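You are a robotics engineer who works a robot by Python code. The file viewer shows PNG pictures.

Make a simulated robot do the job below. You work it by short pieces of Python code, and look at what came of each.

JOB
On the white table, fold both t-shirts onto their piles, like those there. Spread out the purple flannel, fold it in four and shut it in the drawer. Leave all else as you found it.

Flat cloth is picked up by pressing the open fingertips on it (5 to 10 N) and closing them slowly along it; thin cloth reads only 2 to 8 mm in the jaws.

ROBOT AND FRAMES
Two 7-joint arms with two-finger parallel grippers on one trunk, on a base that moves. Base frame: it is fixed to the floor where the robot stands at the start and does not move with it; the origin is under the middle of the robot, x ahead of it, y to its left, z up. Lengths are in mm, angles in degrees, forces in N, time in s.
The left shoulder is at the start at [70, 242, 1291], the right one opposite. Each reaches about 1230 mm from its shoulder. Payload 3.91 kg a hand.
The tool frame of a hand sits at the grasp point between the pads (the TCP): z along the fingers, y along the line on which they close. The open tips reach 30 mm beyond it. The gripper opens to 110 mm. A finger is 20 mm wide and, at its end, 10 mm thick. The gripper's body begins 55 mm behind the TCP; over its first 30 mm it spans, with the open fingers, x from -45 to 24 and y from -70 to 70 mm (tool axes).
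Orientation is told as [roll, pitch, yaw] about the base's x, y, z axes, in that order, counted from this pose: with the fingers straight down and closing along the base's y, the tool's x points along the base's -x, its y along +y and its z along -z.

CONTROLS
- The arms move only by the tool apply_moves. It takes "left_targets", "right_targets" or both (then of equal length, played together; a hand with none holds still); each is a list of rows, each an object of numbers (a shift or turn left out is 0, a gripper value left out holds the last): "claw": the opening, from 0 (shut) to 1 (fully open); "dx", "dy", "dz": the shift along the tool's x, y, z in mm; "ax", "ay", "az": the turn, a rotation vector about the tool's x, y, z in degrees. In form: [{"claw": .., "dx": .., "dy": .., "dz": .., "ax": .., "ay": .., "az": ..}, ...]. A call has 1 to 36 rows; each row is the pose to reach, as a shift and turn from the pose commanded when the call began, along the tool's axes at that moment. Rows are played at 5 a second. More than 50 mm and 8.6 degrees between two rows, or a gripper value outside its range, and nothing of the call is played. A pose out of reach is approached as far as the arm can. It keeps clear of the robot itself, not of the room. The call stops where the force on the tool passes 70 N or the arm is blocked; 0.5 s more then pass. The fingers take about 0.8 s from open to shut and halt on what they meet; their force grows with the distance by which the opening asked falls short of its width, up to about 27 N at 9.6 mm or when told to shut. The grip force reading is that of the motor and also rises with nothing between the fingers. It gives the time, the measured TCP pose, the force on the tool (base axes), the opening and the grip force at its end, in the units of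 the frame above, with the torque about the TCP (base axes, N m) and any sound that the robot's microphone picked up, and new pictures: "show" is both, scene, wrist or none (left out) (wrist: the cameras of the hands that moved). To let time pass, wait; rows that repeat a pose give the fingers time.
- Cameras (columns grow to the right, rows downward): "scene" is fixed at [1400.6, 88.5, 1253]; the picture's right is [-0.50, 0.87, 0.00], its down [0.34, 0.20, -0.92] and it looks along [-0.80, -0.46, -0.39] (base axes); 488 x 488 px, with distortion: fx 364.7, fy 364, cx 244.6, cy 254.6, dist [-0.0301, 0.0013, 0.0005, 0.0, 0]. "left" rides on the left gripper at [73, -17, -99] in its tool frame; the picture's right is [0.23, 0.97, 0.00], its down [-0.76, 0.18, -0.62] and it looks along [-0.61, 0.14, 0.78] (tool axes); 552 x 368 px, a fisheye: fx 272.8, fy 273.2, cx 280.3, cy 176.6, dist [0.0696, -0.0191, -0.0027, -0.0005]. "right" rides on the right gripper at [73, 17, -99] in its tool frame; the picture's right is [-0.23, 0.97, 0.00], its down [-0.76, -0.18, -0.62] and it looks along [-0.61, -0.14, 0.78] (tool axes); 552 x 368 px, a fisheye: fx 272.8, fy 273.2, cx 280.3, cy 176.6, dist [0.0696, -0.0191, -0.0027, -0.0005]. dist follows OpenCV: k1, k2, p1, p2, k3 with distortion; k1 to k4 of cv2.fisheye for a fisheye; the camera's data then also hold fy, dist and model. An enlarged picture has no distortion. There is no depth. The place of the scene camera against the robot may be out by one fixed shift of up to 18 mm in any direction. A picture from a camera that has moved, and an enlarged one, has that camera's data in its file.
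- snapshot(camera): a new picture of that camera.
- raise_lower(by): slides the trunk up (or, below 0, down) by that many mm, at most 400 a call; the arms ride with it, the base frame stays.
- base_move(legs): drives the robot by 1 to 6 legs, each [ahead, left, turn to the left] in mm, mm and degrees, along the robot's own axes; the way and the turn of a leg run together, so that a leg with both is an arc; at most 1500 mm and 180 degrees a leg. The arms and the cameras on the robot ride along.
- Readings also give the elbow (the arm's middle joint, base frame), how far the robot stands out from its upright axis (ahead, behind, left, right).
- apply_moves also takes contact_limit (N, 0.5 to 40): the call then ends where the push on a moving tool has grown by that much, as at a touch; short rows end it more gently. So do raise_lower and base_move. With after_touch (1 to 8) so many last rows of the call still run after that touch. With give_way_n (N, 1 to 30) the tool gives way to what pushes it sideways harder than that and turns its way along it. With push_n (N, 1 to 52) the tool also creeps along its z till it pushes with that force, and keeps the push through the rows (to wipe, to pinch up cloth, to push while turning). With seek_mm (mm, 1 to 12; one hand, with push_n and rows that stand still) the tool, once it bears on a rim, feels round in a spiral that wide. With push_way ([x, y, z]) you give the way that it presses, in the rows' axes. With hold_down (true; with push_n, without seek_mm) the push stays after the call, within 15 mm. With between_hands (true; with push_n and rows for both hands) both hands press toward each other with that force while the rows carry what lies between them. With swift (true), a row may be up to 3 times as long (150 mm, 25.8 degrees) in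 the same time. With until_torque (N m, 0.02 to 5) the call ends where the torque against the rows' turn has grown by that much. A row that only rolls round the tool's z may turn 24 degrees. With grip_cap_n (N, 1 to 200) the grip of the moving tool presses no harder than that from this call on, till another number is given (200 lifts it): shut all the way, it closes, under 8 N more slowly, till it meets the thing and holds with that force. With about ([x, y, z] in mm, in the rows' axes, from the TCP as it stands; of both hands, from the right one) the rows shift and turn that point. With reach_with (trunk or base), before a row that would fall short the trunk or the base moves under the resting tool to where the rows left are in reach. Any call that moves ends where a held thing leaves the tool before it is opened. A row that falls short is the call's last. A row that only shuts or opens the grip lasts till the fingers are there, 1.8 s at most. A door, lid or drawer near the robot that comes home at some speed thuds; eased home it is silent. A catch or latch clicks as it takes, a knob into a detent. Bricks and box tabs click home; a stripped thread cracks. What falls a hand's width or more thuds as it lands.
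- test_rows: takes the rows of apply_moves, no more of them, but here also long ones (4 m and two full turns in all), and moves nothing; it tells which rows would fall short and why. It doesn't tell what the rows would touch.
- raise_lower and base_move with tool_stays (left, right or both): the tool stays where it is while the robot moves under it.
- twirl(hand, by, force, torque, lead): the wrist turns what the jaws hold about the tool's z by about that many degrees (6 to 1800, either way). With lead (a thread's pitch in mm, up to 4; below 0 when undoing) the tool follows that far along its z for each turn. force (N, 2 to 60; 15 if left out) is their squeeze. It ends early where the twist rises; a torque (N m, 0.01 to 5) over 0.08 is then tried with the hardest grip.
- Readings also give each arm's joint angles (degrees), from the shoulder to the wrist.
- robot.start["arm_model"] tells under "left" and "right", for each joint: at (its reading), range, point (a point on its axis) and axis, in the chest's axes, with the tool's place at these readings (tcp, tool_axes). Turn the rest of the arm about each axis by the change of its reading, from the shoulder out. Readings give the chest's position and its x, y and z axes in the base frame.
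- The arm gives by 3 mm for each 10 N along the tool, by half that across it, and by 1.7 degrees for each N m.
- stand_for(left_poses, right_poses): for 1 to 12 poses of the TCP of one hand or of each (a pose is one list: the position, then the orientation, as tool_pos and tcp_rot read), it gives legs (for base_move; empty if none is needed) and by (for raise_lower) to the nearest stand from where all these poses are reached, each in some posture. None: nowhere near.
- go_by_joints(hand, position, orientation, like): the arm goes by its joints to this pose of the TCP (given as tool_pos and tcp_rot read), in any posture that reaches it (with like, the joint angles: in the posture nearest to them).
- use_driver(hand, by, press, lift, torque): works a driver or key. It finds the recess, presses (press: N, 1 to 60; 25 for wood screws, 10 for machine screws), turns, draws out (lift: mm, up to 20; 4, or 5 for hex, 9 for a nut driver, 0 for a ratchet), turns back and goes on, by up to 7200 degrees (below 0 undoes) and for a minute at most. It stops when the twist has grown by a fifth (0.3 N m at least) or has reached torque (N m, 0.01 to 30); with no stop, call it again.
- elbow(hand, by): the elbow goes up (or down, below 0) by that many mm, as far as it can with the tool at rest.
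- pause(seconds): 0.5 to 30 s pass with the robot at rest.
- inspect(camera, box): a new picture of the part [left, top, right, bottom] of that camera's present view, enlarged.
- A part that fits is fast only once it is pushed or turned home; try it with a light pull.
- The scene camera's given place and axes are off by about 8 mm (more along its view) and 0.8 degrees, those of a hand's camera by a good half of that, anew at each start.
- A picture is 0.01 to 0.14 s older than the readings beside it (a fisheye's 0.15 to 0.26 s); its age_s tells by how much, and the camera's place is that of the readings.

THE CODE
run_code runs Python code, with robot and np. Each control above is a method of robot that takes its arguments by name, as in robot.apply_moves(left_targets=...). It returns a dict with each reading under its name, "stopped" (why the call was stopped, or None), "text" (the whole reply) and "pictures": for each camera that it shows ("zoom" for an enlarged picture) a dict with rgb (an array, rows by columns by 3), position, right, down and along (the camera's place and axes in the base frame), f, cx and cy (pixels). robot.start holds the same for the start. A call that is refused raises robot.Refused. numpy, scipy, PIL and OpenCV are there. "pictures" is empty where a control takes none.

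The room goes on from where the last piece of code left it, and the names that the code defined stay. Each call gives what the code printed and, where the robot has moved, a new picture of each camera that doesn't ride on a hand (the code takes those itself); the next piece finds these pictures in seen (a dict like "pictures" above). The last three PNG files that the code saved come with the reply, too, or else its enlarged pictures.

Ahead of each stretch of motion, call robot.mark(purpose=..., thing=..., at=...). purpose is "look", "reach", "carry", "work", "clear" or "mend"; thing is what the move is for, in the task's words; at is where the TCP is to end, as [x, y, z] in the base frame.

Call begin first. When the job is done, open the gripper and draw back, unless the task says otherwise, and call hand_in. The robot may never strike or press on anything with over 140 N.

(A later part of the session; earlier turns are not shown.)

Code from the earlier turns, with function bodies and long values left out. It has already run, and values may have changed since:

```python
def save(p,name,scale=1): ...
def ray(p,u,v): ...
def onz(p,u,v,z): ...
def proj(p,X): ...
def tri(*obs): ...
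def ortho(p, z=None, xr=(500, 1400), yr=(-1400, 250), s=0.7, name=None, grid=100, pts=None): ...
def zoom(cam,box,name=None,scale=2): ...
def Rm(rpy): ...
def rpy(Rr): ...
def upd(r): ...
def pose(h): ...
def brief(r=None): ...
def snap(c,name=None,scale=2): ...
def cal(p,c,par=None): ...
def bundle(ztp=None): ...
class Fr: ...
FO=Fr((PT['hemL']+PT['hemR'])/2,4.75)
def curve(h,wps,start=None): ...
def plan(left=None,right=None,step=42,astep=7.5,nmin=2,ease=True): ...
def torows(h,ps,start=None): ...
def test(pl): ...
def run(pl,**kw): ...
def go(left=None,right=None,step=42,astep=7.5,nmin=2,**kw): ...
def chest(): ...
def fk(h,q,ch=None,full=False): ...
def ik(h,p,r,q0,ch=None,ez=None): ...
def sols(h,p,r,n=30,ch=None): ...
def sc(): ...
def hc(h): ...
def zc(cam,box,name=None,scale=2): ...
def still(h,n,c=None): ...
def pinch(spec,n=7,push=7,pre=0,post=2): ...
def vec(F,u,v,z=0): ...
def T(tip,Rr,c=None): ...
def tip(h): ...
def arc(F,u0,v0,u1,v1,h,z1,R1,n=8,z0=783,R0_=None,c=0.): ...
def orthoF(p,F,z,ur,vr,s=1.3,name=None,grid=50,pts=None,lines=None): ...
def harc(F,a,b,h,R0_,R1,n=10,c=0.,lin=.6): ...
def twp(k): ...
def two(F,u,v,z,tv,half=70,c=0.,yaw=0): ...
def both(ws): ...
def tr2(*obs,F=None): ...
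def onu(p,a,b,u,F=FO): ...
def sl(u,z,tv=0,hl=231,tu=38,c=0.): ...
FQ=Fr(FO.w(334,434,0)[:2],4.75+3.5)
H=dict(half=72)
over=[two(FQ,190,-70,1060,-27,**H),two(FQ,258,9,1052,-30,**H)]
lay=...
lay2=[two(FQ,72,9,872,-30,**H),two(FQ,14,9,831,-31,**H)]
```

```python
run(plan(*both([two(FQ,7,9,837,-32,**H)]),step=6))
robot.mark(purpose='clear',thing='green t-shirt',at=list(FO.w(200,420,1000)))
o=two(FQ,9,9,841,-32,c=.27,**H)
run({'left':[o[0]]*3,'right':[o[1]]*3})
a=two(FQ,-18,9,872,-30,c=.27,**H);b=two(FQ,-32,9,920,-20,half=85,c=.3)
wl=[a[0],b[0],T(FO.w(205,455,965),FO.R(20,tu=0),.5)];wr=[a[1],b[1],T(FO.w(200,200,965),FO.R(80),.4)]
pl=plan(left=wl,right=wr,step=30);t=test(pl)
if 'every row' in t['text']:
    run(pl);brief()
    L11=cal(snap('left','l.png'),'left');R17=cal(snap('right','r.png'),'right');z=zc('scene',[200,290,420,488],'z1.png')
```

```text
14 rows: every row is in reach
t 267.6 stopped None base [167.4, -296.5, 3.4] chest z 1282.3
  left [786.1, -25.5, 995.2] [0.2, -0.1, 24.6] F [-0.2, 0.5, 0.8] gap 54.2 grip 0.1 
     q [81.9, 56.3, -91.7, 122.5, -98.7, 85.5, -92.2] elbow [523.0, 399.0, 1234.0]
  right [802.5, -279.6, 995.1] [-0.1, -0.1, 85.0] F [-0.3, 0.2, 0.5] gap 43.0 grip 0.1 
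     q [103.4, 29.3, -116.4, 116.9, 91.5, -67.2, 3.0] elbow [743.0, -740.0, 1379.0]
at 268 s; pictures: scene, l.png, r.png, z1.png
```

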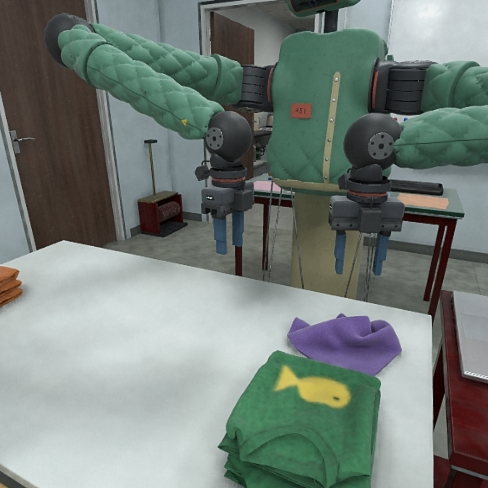

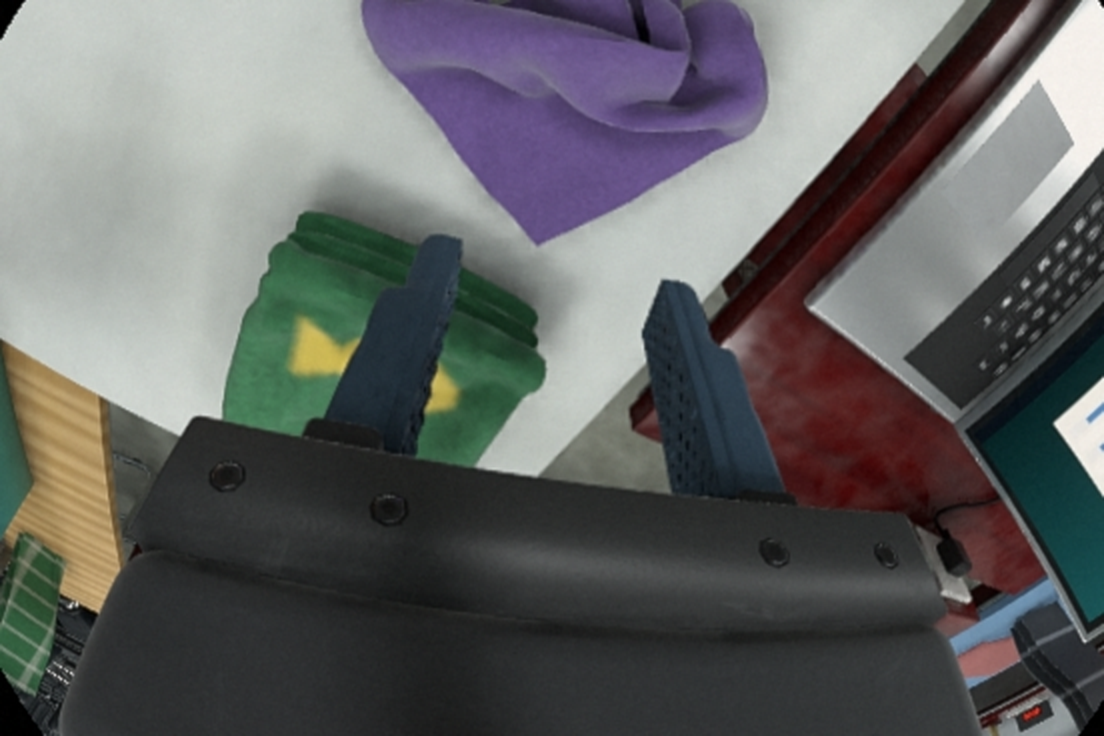

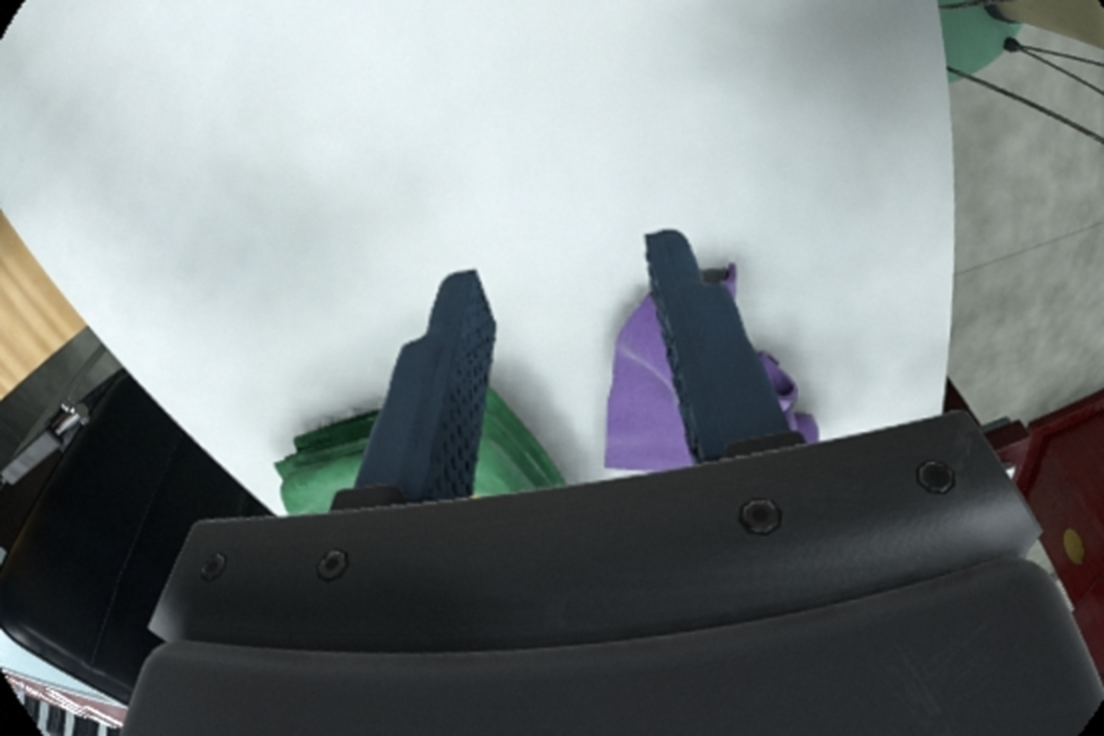

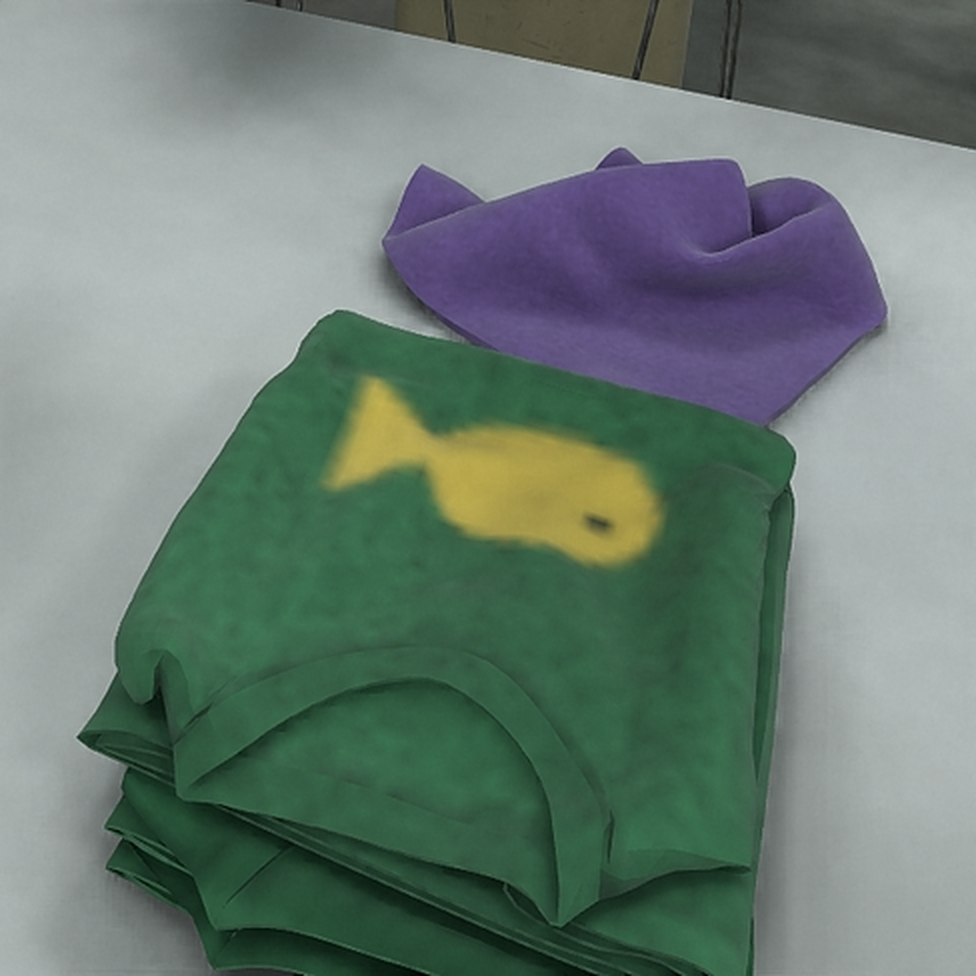

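```python
zl=zc('left',[160,0,400,130],'z1.png');zr=zc('right',[290,110,420,245],'z2.png');zs=zc('scene',[275,300,345,370],'z3.png')
```

```text
at 268 s; pictures: z1.png, z2.png, z3.png
```

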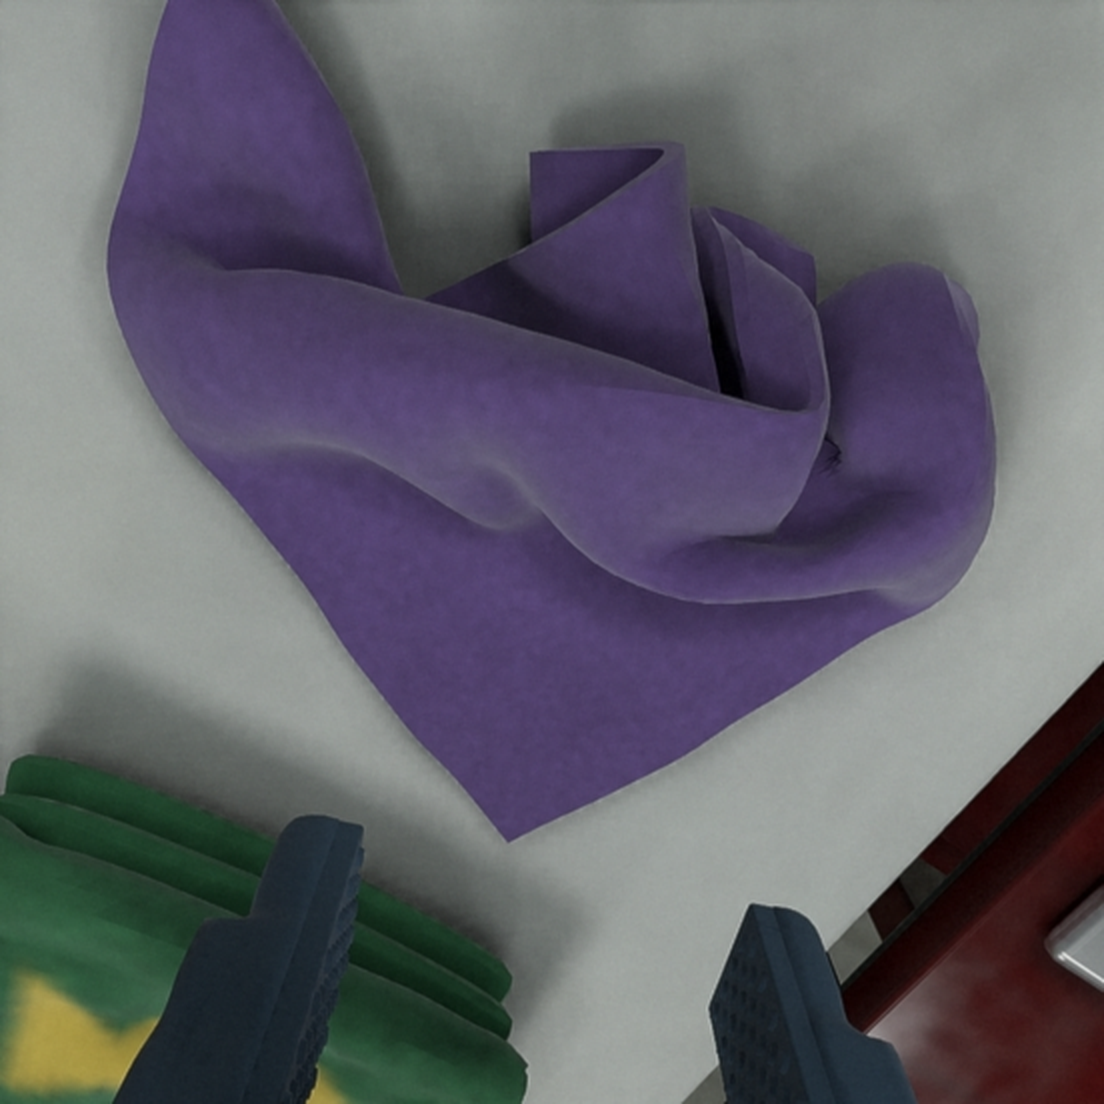

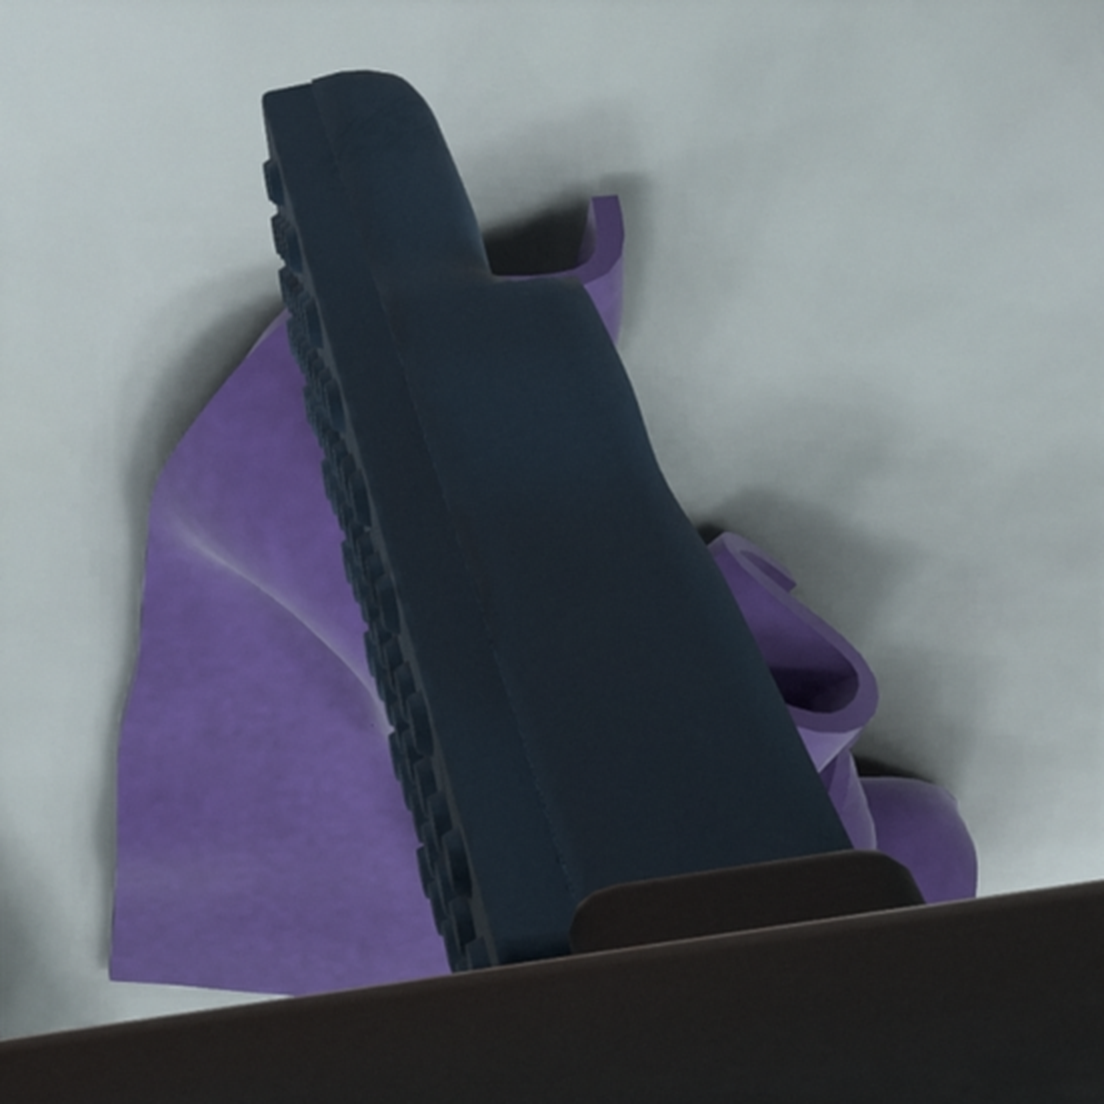

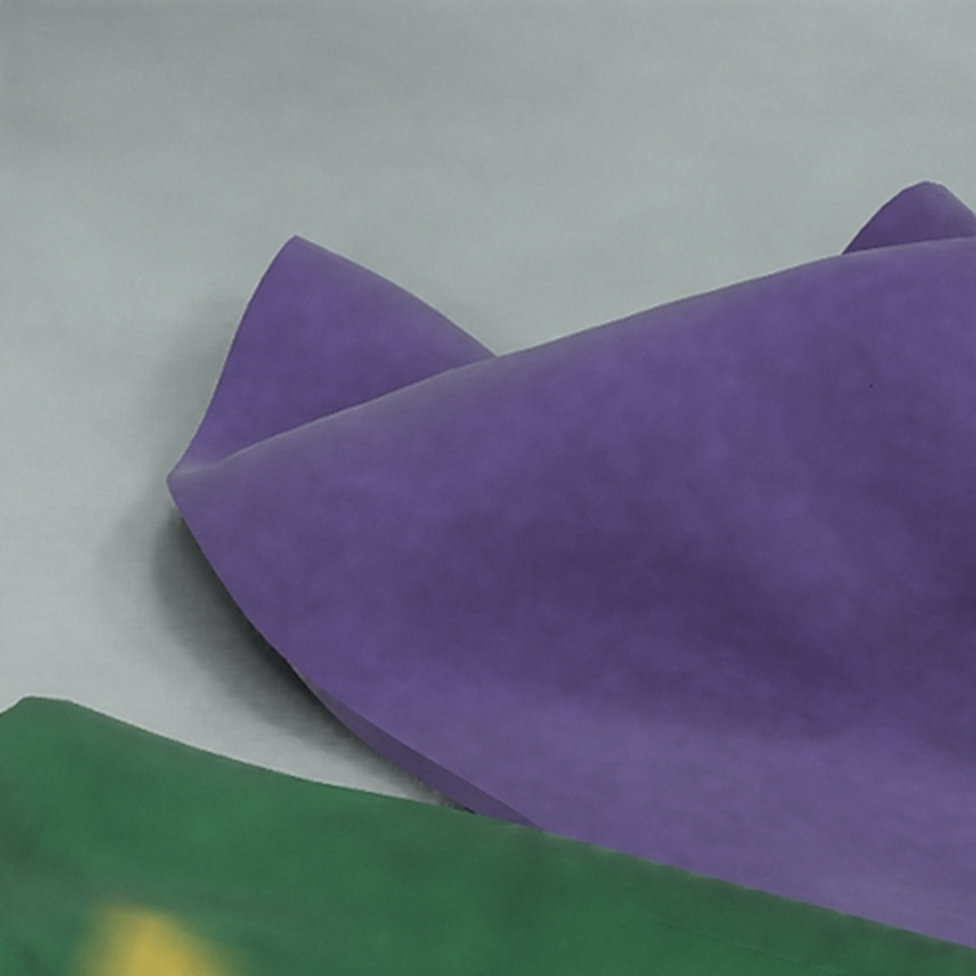

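```python
import inspect as _i
print(brief())
pl_=hc('left'); pr_=hc('right')
```

```text
t 267.6 stopped None base [167.4, -296.5, 3.4] chest z 1282.3
  left [786.1, -25.5, 995.2] [0.2, -0.1, 24.6] F [-0.2, 0.5, 0.8] gap 54.2 grip 0.1 
     q [81.9, 56.3, -91.7, 122.5, -98.7, 85.5, -92.2] elbow [523.0, 399.0, 1234.0]
  right [802.5, -279.6, 995.1] [-0.1, -0.1, 85.0] F [-0.3, 0.2, 0.5] gap 43.0 grip 0.1 
     q [103.4, 29.3, -116.4, 116.9, 91.5, -67.2, 3.0] elbow [743.0, -740.0, 1379.0]
None
at 268 s; pictures: none, as the robot has not moved
```

```python
save(pl_,'l.png',2); save(pr_,'r.png',2); ps_=sc(); save(ps_,'s.png',2)
```

```text
at 268 s; pictures: l.png, r.png, s.png
```

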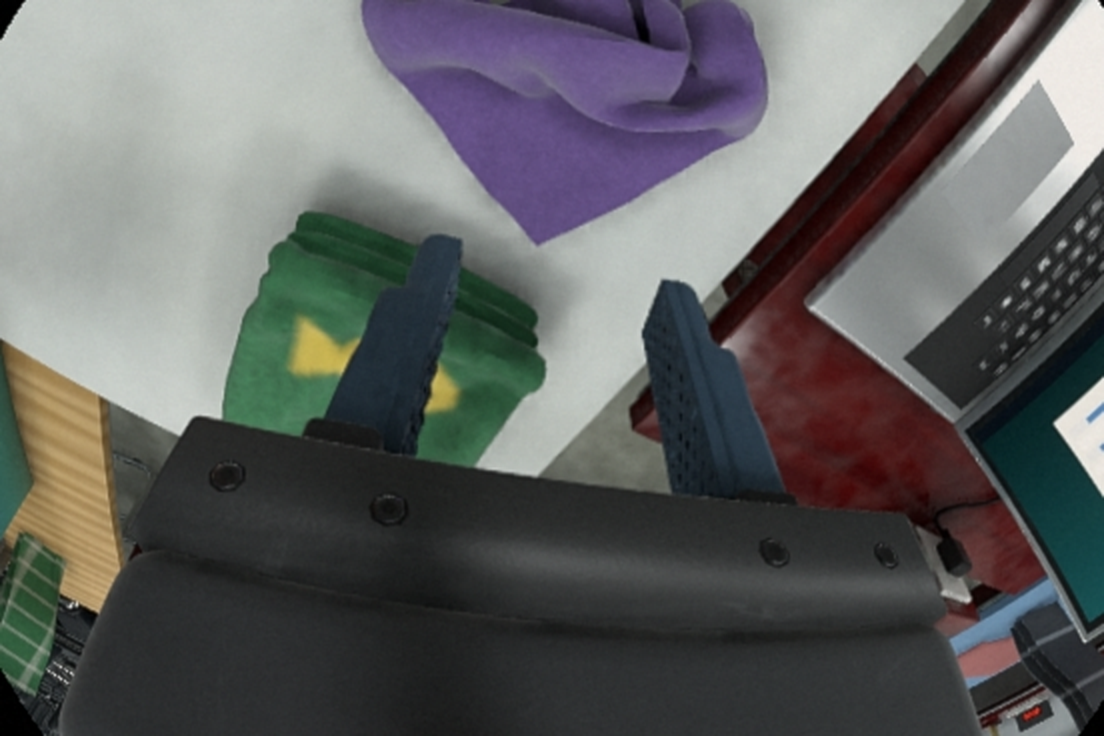

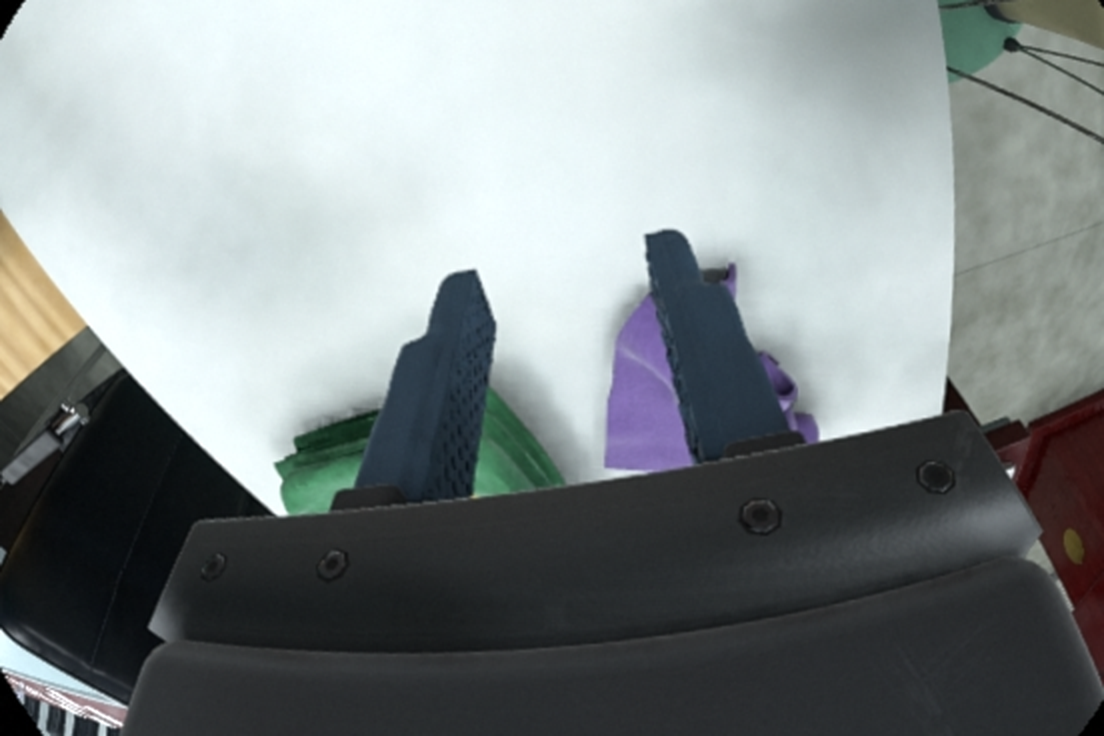

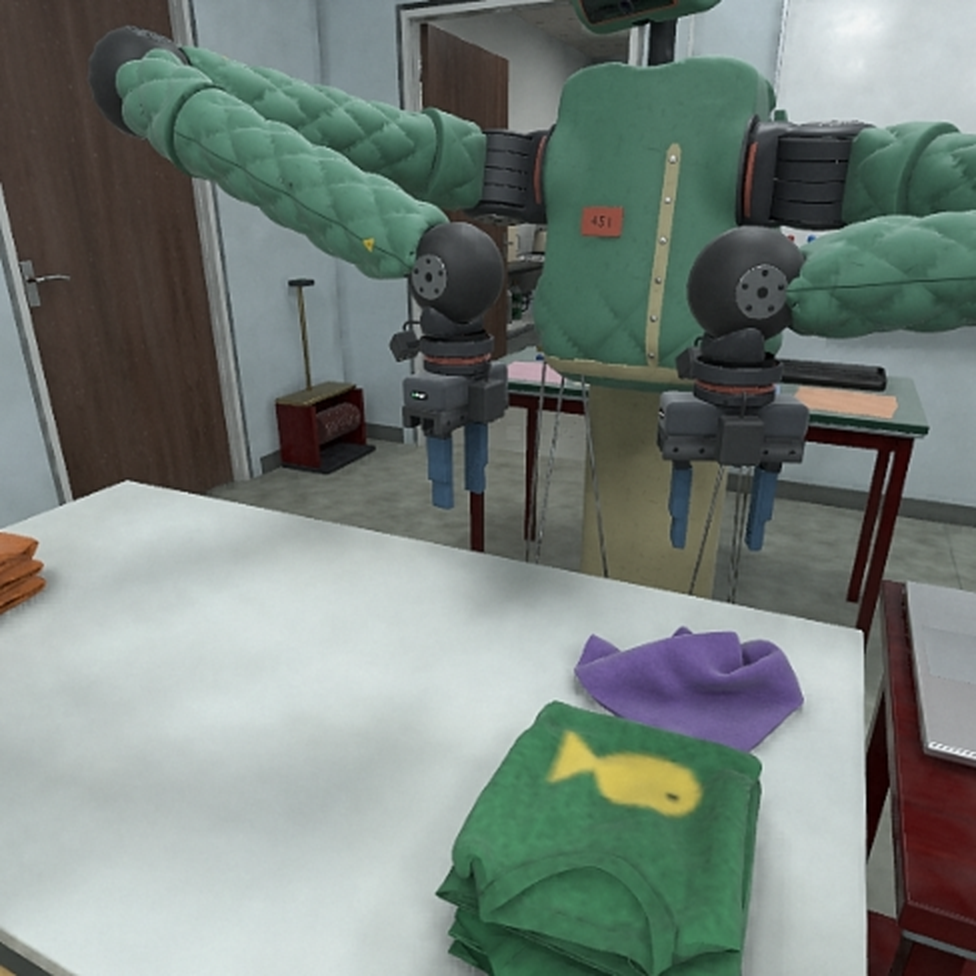

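```python
zr=zc('right',[290,110,430,250],'zr.png',2)
zs=zc('scene',[275,280,415,400],'zs.png',2)
zl=zc('left',[170,0,400,140],'zl.png',2)
print(zr['rgb'].shape,zs['rgb'].shape,zl['rgb'].shape)
```

```text
(552, 552, 3) (488, 488, 3) (552, 552, 3)
at 268 s; pictures: zr.png, zs.png, zl.png
```

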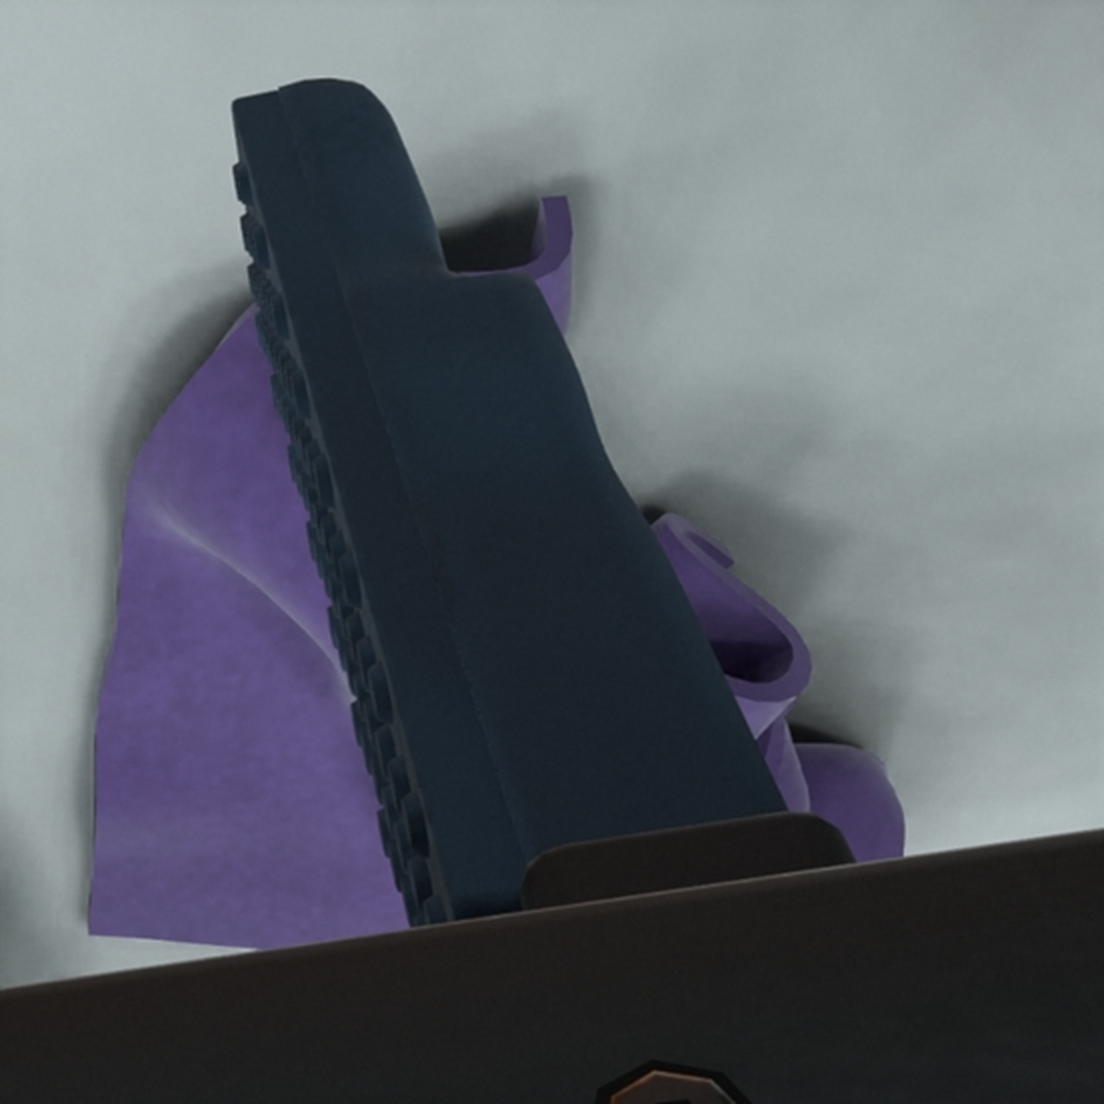

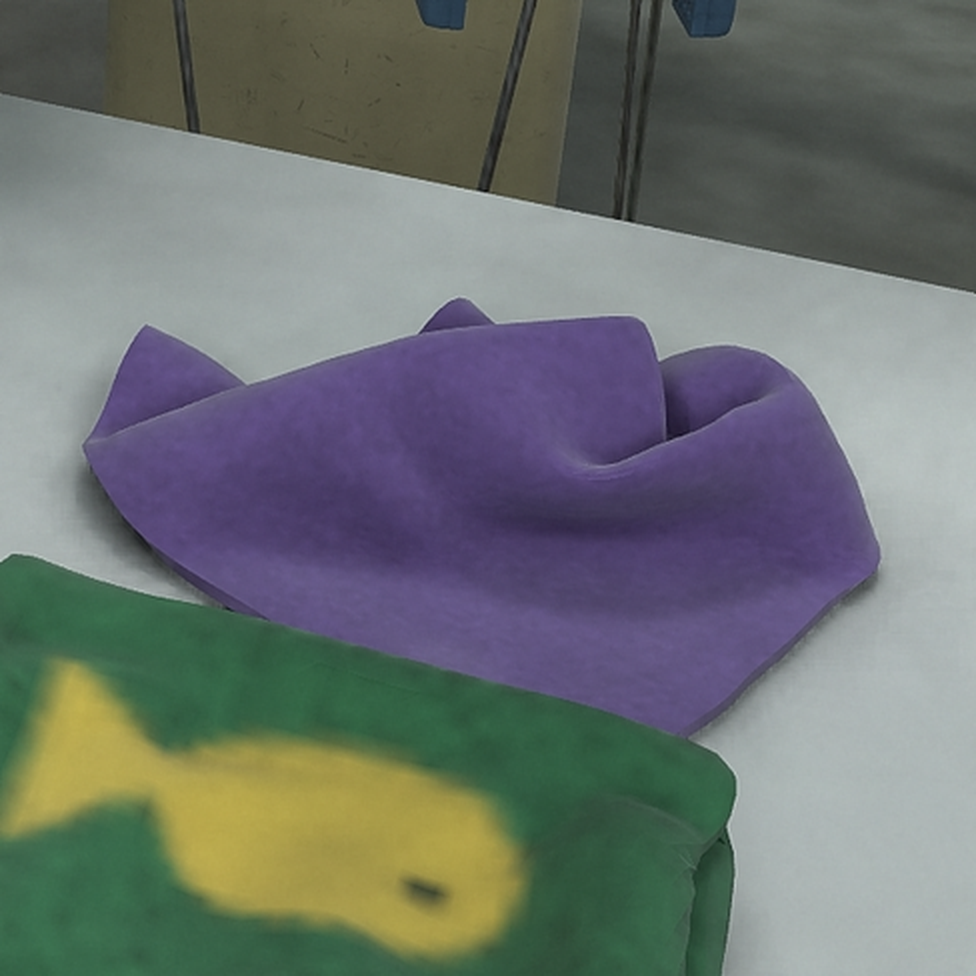

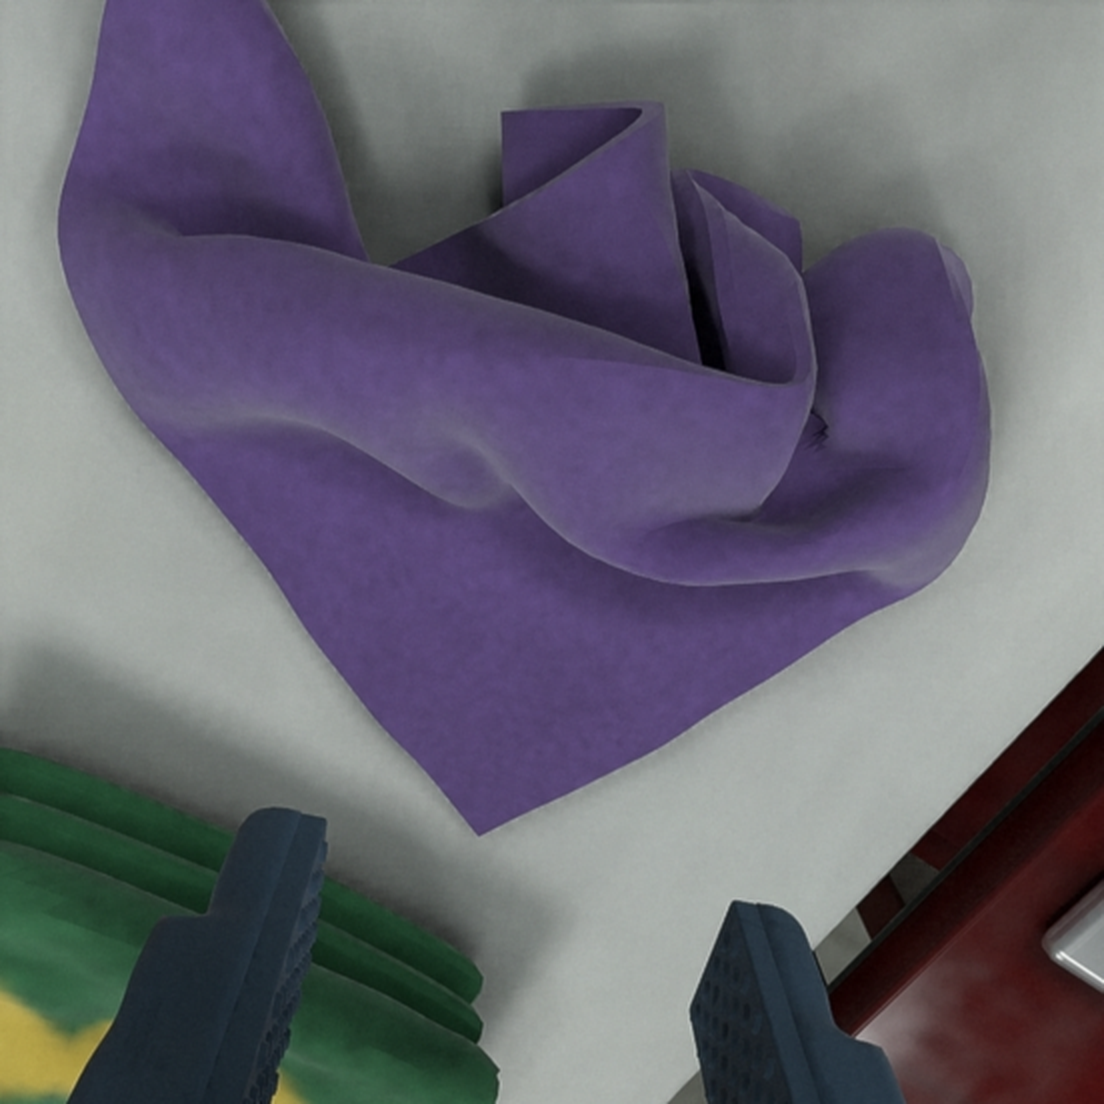

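```python
print('A'); A=tr2((zl,479,834),(zr,90,934))
print('curl top'); 
for q in [(560,255),(555,270),(545,275),(570,240)]:
    tr2((zs,147,325),(zr,*q))
print('B tip on table', FO.l(onz(zr,555/2,197/2,781)))
print('edge hump'); tr2((zs,85,445),(zl,60,215))
print('third', FO.l(onz(zl,502/2,112/2,783)))
zl2=zc('left',[130,0,330,60],'zl2.png',2)
o1=orthoF(zl2,FO,790,(60,330),(270,540),s=3,name='o1.png',grid=20)
o2=orthoF(zr,FO,790,(60,330),(270,540),s=3,name='o2.png',grid=20)
```

```text
A
world [859.3  13.7 789.8] frame [281. 487.] z 789.8 err [0.6, 0.6]
curl top
world [ 730.9 -153.   800.9] frame [139. 331.] z 800.9 err [1.1, 1.1]
world [ 732.7 -151.9  802.6] frame [141. 332.] z 802.6 err [1.6, 1.6]
world [ 734.4 -151.6  803.4] frame [143. 333.] z 803.4 err [1.2, 1.2]
world [ 728.4 -154.1  799. ] frame [137. 331.] z 799.0 err [0.9, 0.9]
B tip on table [134.79708708 333.88041461]
edge hump
world [ 792.1 -148.9  793.1] frame [201. 330.] z 793.1 err [0.1, 0.1]
third [133.31819784 403.44123325]
at 268 s; pictures: zl2.png, o1.png, o2.png
```

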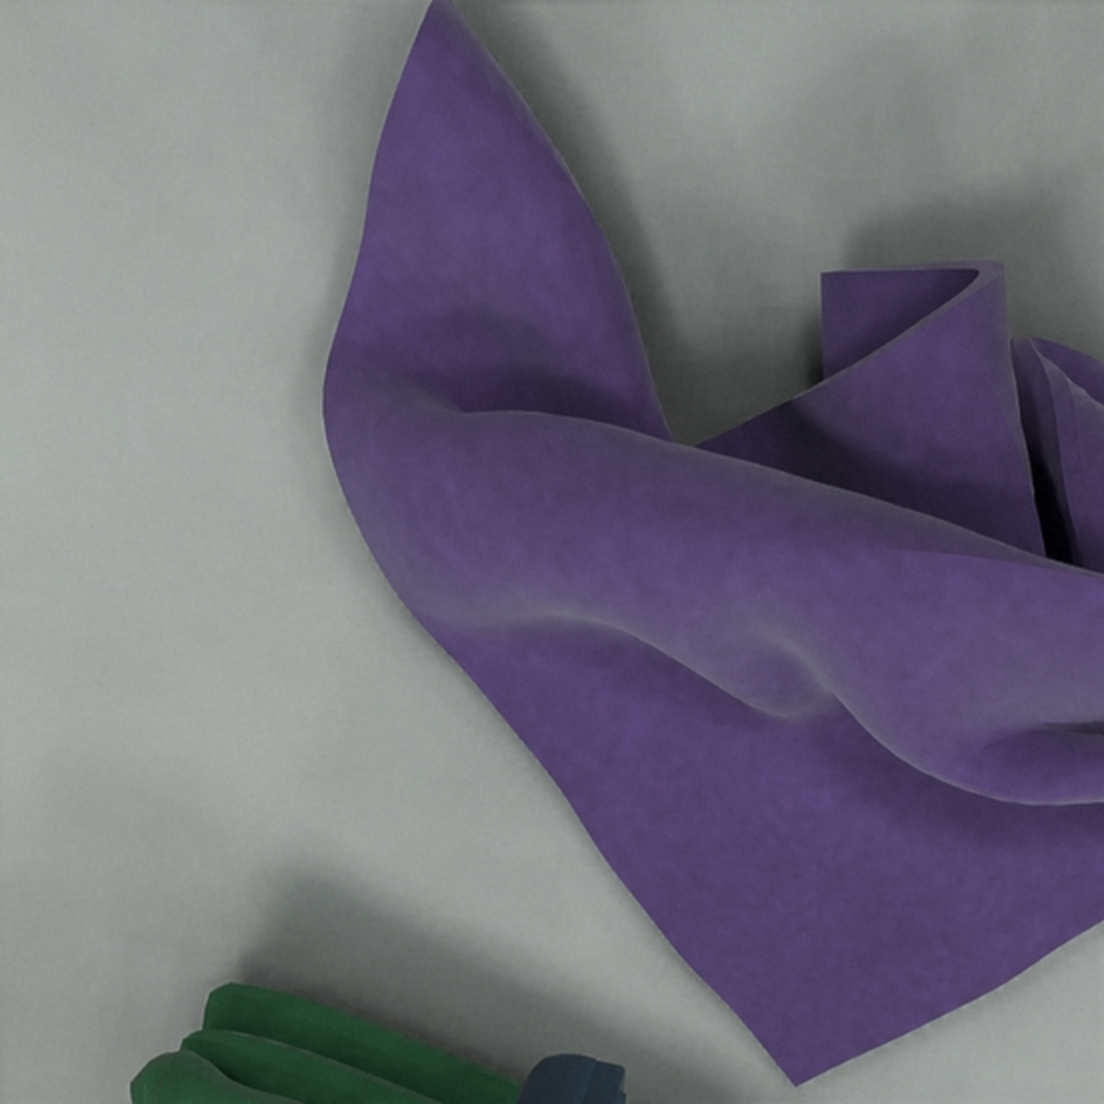

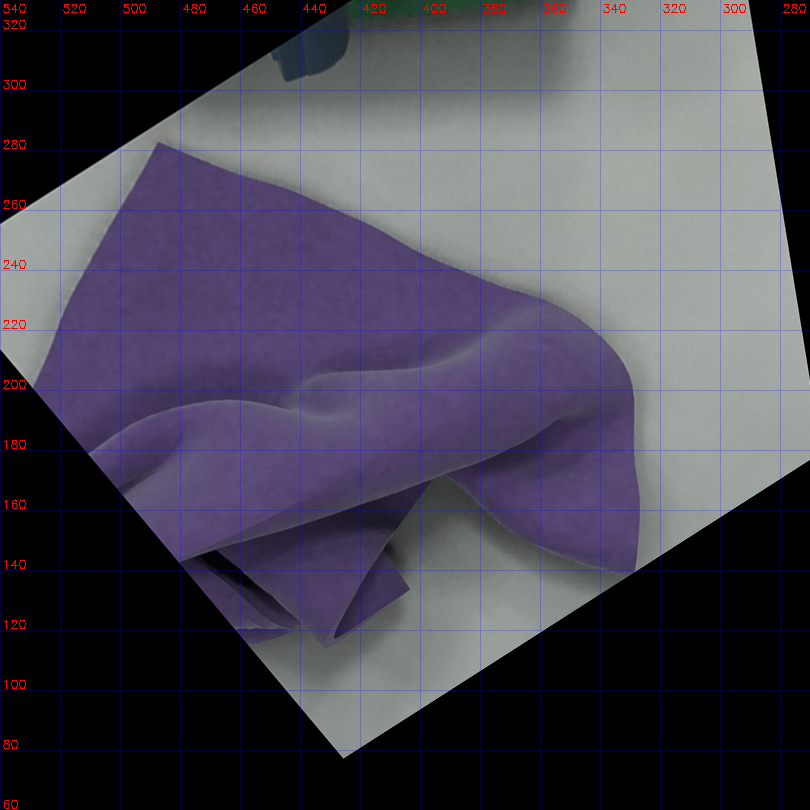

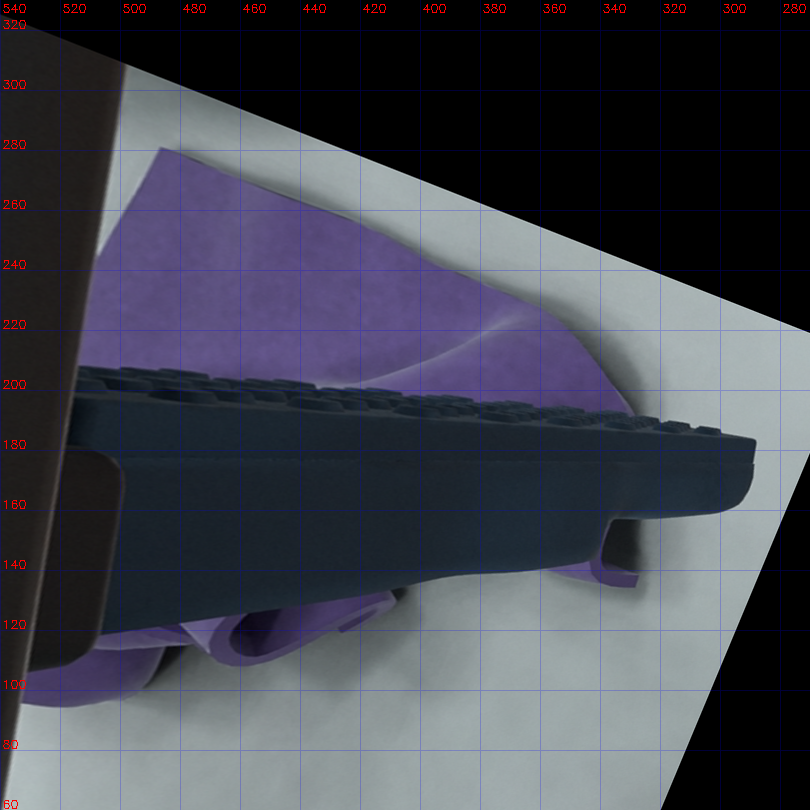

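```python
zl3=zc('left',[150,0,250,20],'zl3.png',2)
zs2=zc('scene',[275,300,335,360],'zs2.png',2)
tr2((zs,147,325),(zr,555,197))
tr2((zl2,440,-3),(zr,555,197))
tr2((zl2,440,-3),(zs,147,325))
```

```text
world [ 726.9 -157.5  794.9] frame [135. 327.] z 794.9 err [2.5, 2.5]
world [ 728.7 -155.7  788.6] frame [137. 329.] z 788.6 err [1.2, 1.2]
world [ 729.9 -153.4  799.1] frame [138. 331.] z 799.1 err [0.9, 0.9]
at 268 s; pictures: zl3.png, zs2.png
```

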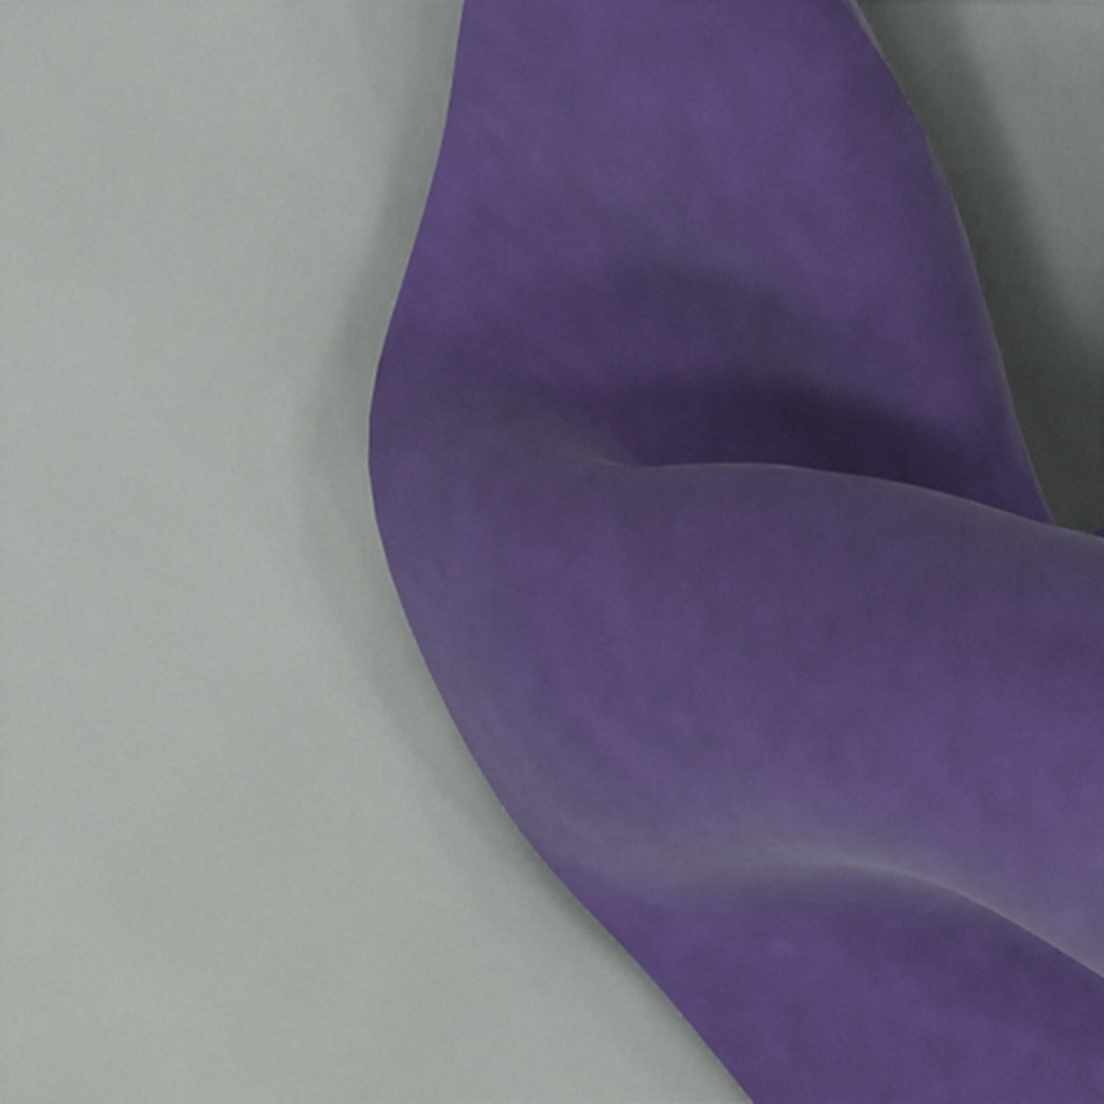

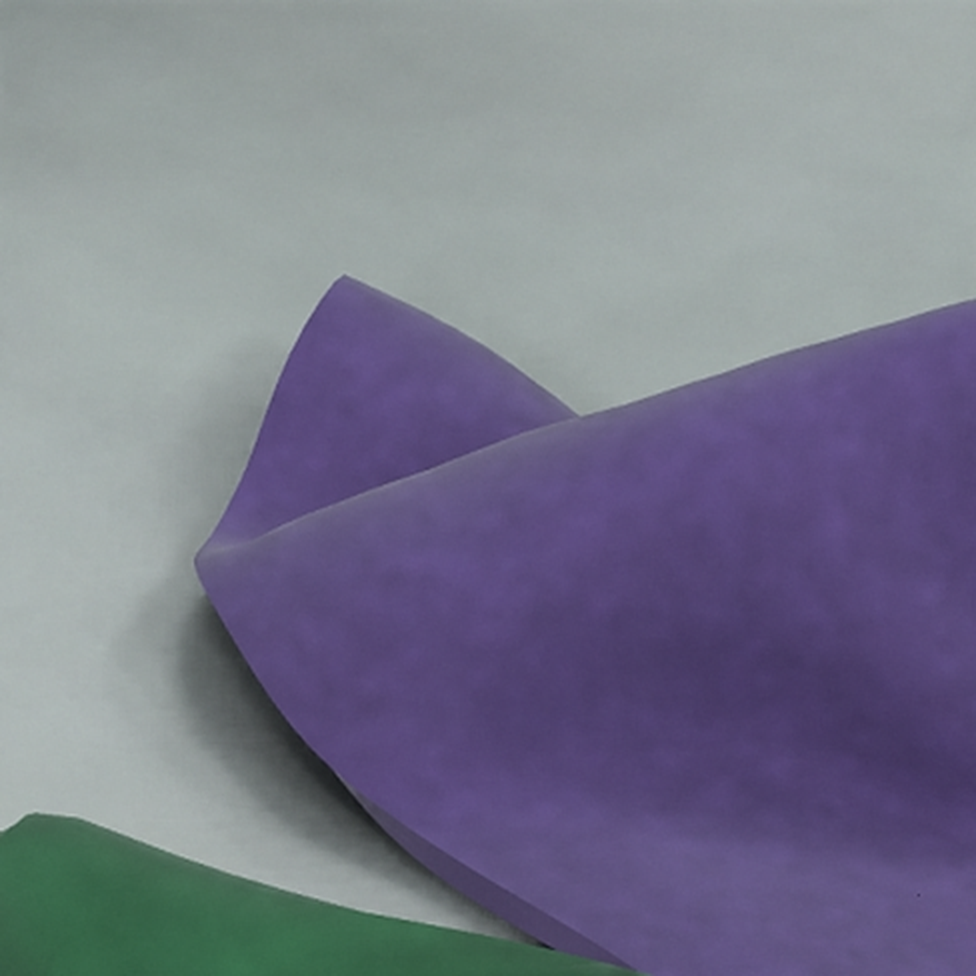

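```python
gA=np.array([256,480.]); gB=np.array([146,343.])
RA=FO.R(66); RB=FO.R(72)
cA=38/110; cB=36/110
L=[T(FO.w(244,476,880),FO.R(55),cA),T(FO.w(*gA,825),RA,cA)]
Rr=[T(FO.w(160,312,890),FO.R(74),cB),T(FO.w(*gB,830),RB,cB)]
pl1=plan(left=L,right=Rr)
t=test(pl1); print(len(pl1['left']),t['text'])
for h in pl1: print(h,[np.r_[FO.l(p+30*r[:,2]),(p+30*r[:,2])[2]].round().tolist() for p,r,c in pl1[h]])
```

```text
7 rows: every row is in reach
7 every row is in reach
left [[211.0, 458.0, 960.0], [220.0, 464.0, 945.0], [228.0, 469.0, 926.0], [237.0, 473.0, 903.0], [245.0, 476.0, 878.0], [252.0, 479.0, 844.0], [256.0, 480.0, 825.0]]
right [[195.0, 216.0, 963.0], [186.0, 243.0, 952.0], [177.0, 268.0, 934.0], [168.0, 292.0, 912.0], [159.0, 314.0, 888.0], [150.0, 334.0, 852.0], [146.0, 343.0, 830.0]]
at 268 s; pictures: scene
```

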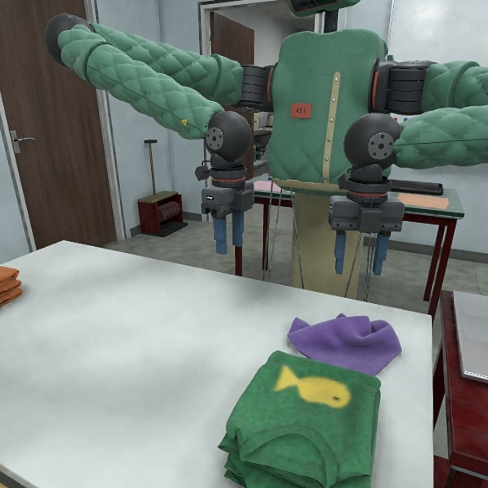

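```python
robot.mark(purpose='reach',thing='purple flannel (two neighbouring corners)',at=(FO.w(*gA,815)).round().tolist())
r=run(pl1); brief()
a=hc('left'); b=hc('right'); save(a,'l.png',2); save(b,'r.png',2); zs=zc('scene',[260,250,420,400],'zs.png',2)
```

```text
t 269.5 stopped None base [167.4, -296.5, 3.4] chest z 1288.1
  left [834.6, 4.6, 853.8] [0.2, 0.2, 70.7] F [-0.2, 0.5, 0.5] gap 38.5 grip 0.1 
     q [71.1, 53.5, -93.3, 110.3, -107.4, 76.8, -53.6] elbow [529.0, 383.0, 1171.0]
  right [736.3, -140.8, 859.6] [-0.1, 0.3, 76.7] F [-0.5, 0.5, 0.5] gap 36.0 grip 0.1 
     q [92.2, 11.6, -119.3, 109.3, 81.6, -62.4, 26.1] elbow [791.0, -578.0, 1290.0]
at 269 s; pictures: scene, l.png, r.png, zs.png
```

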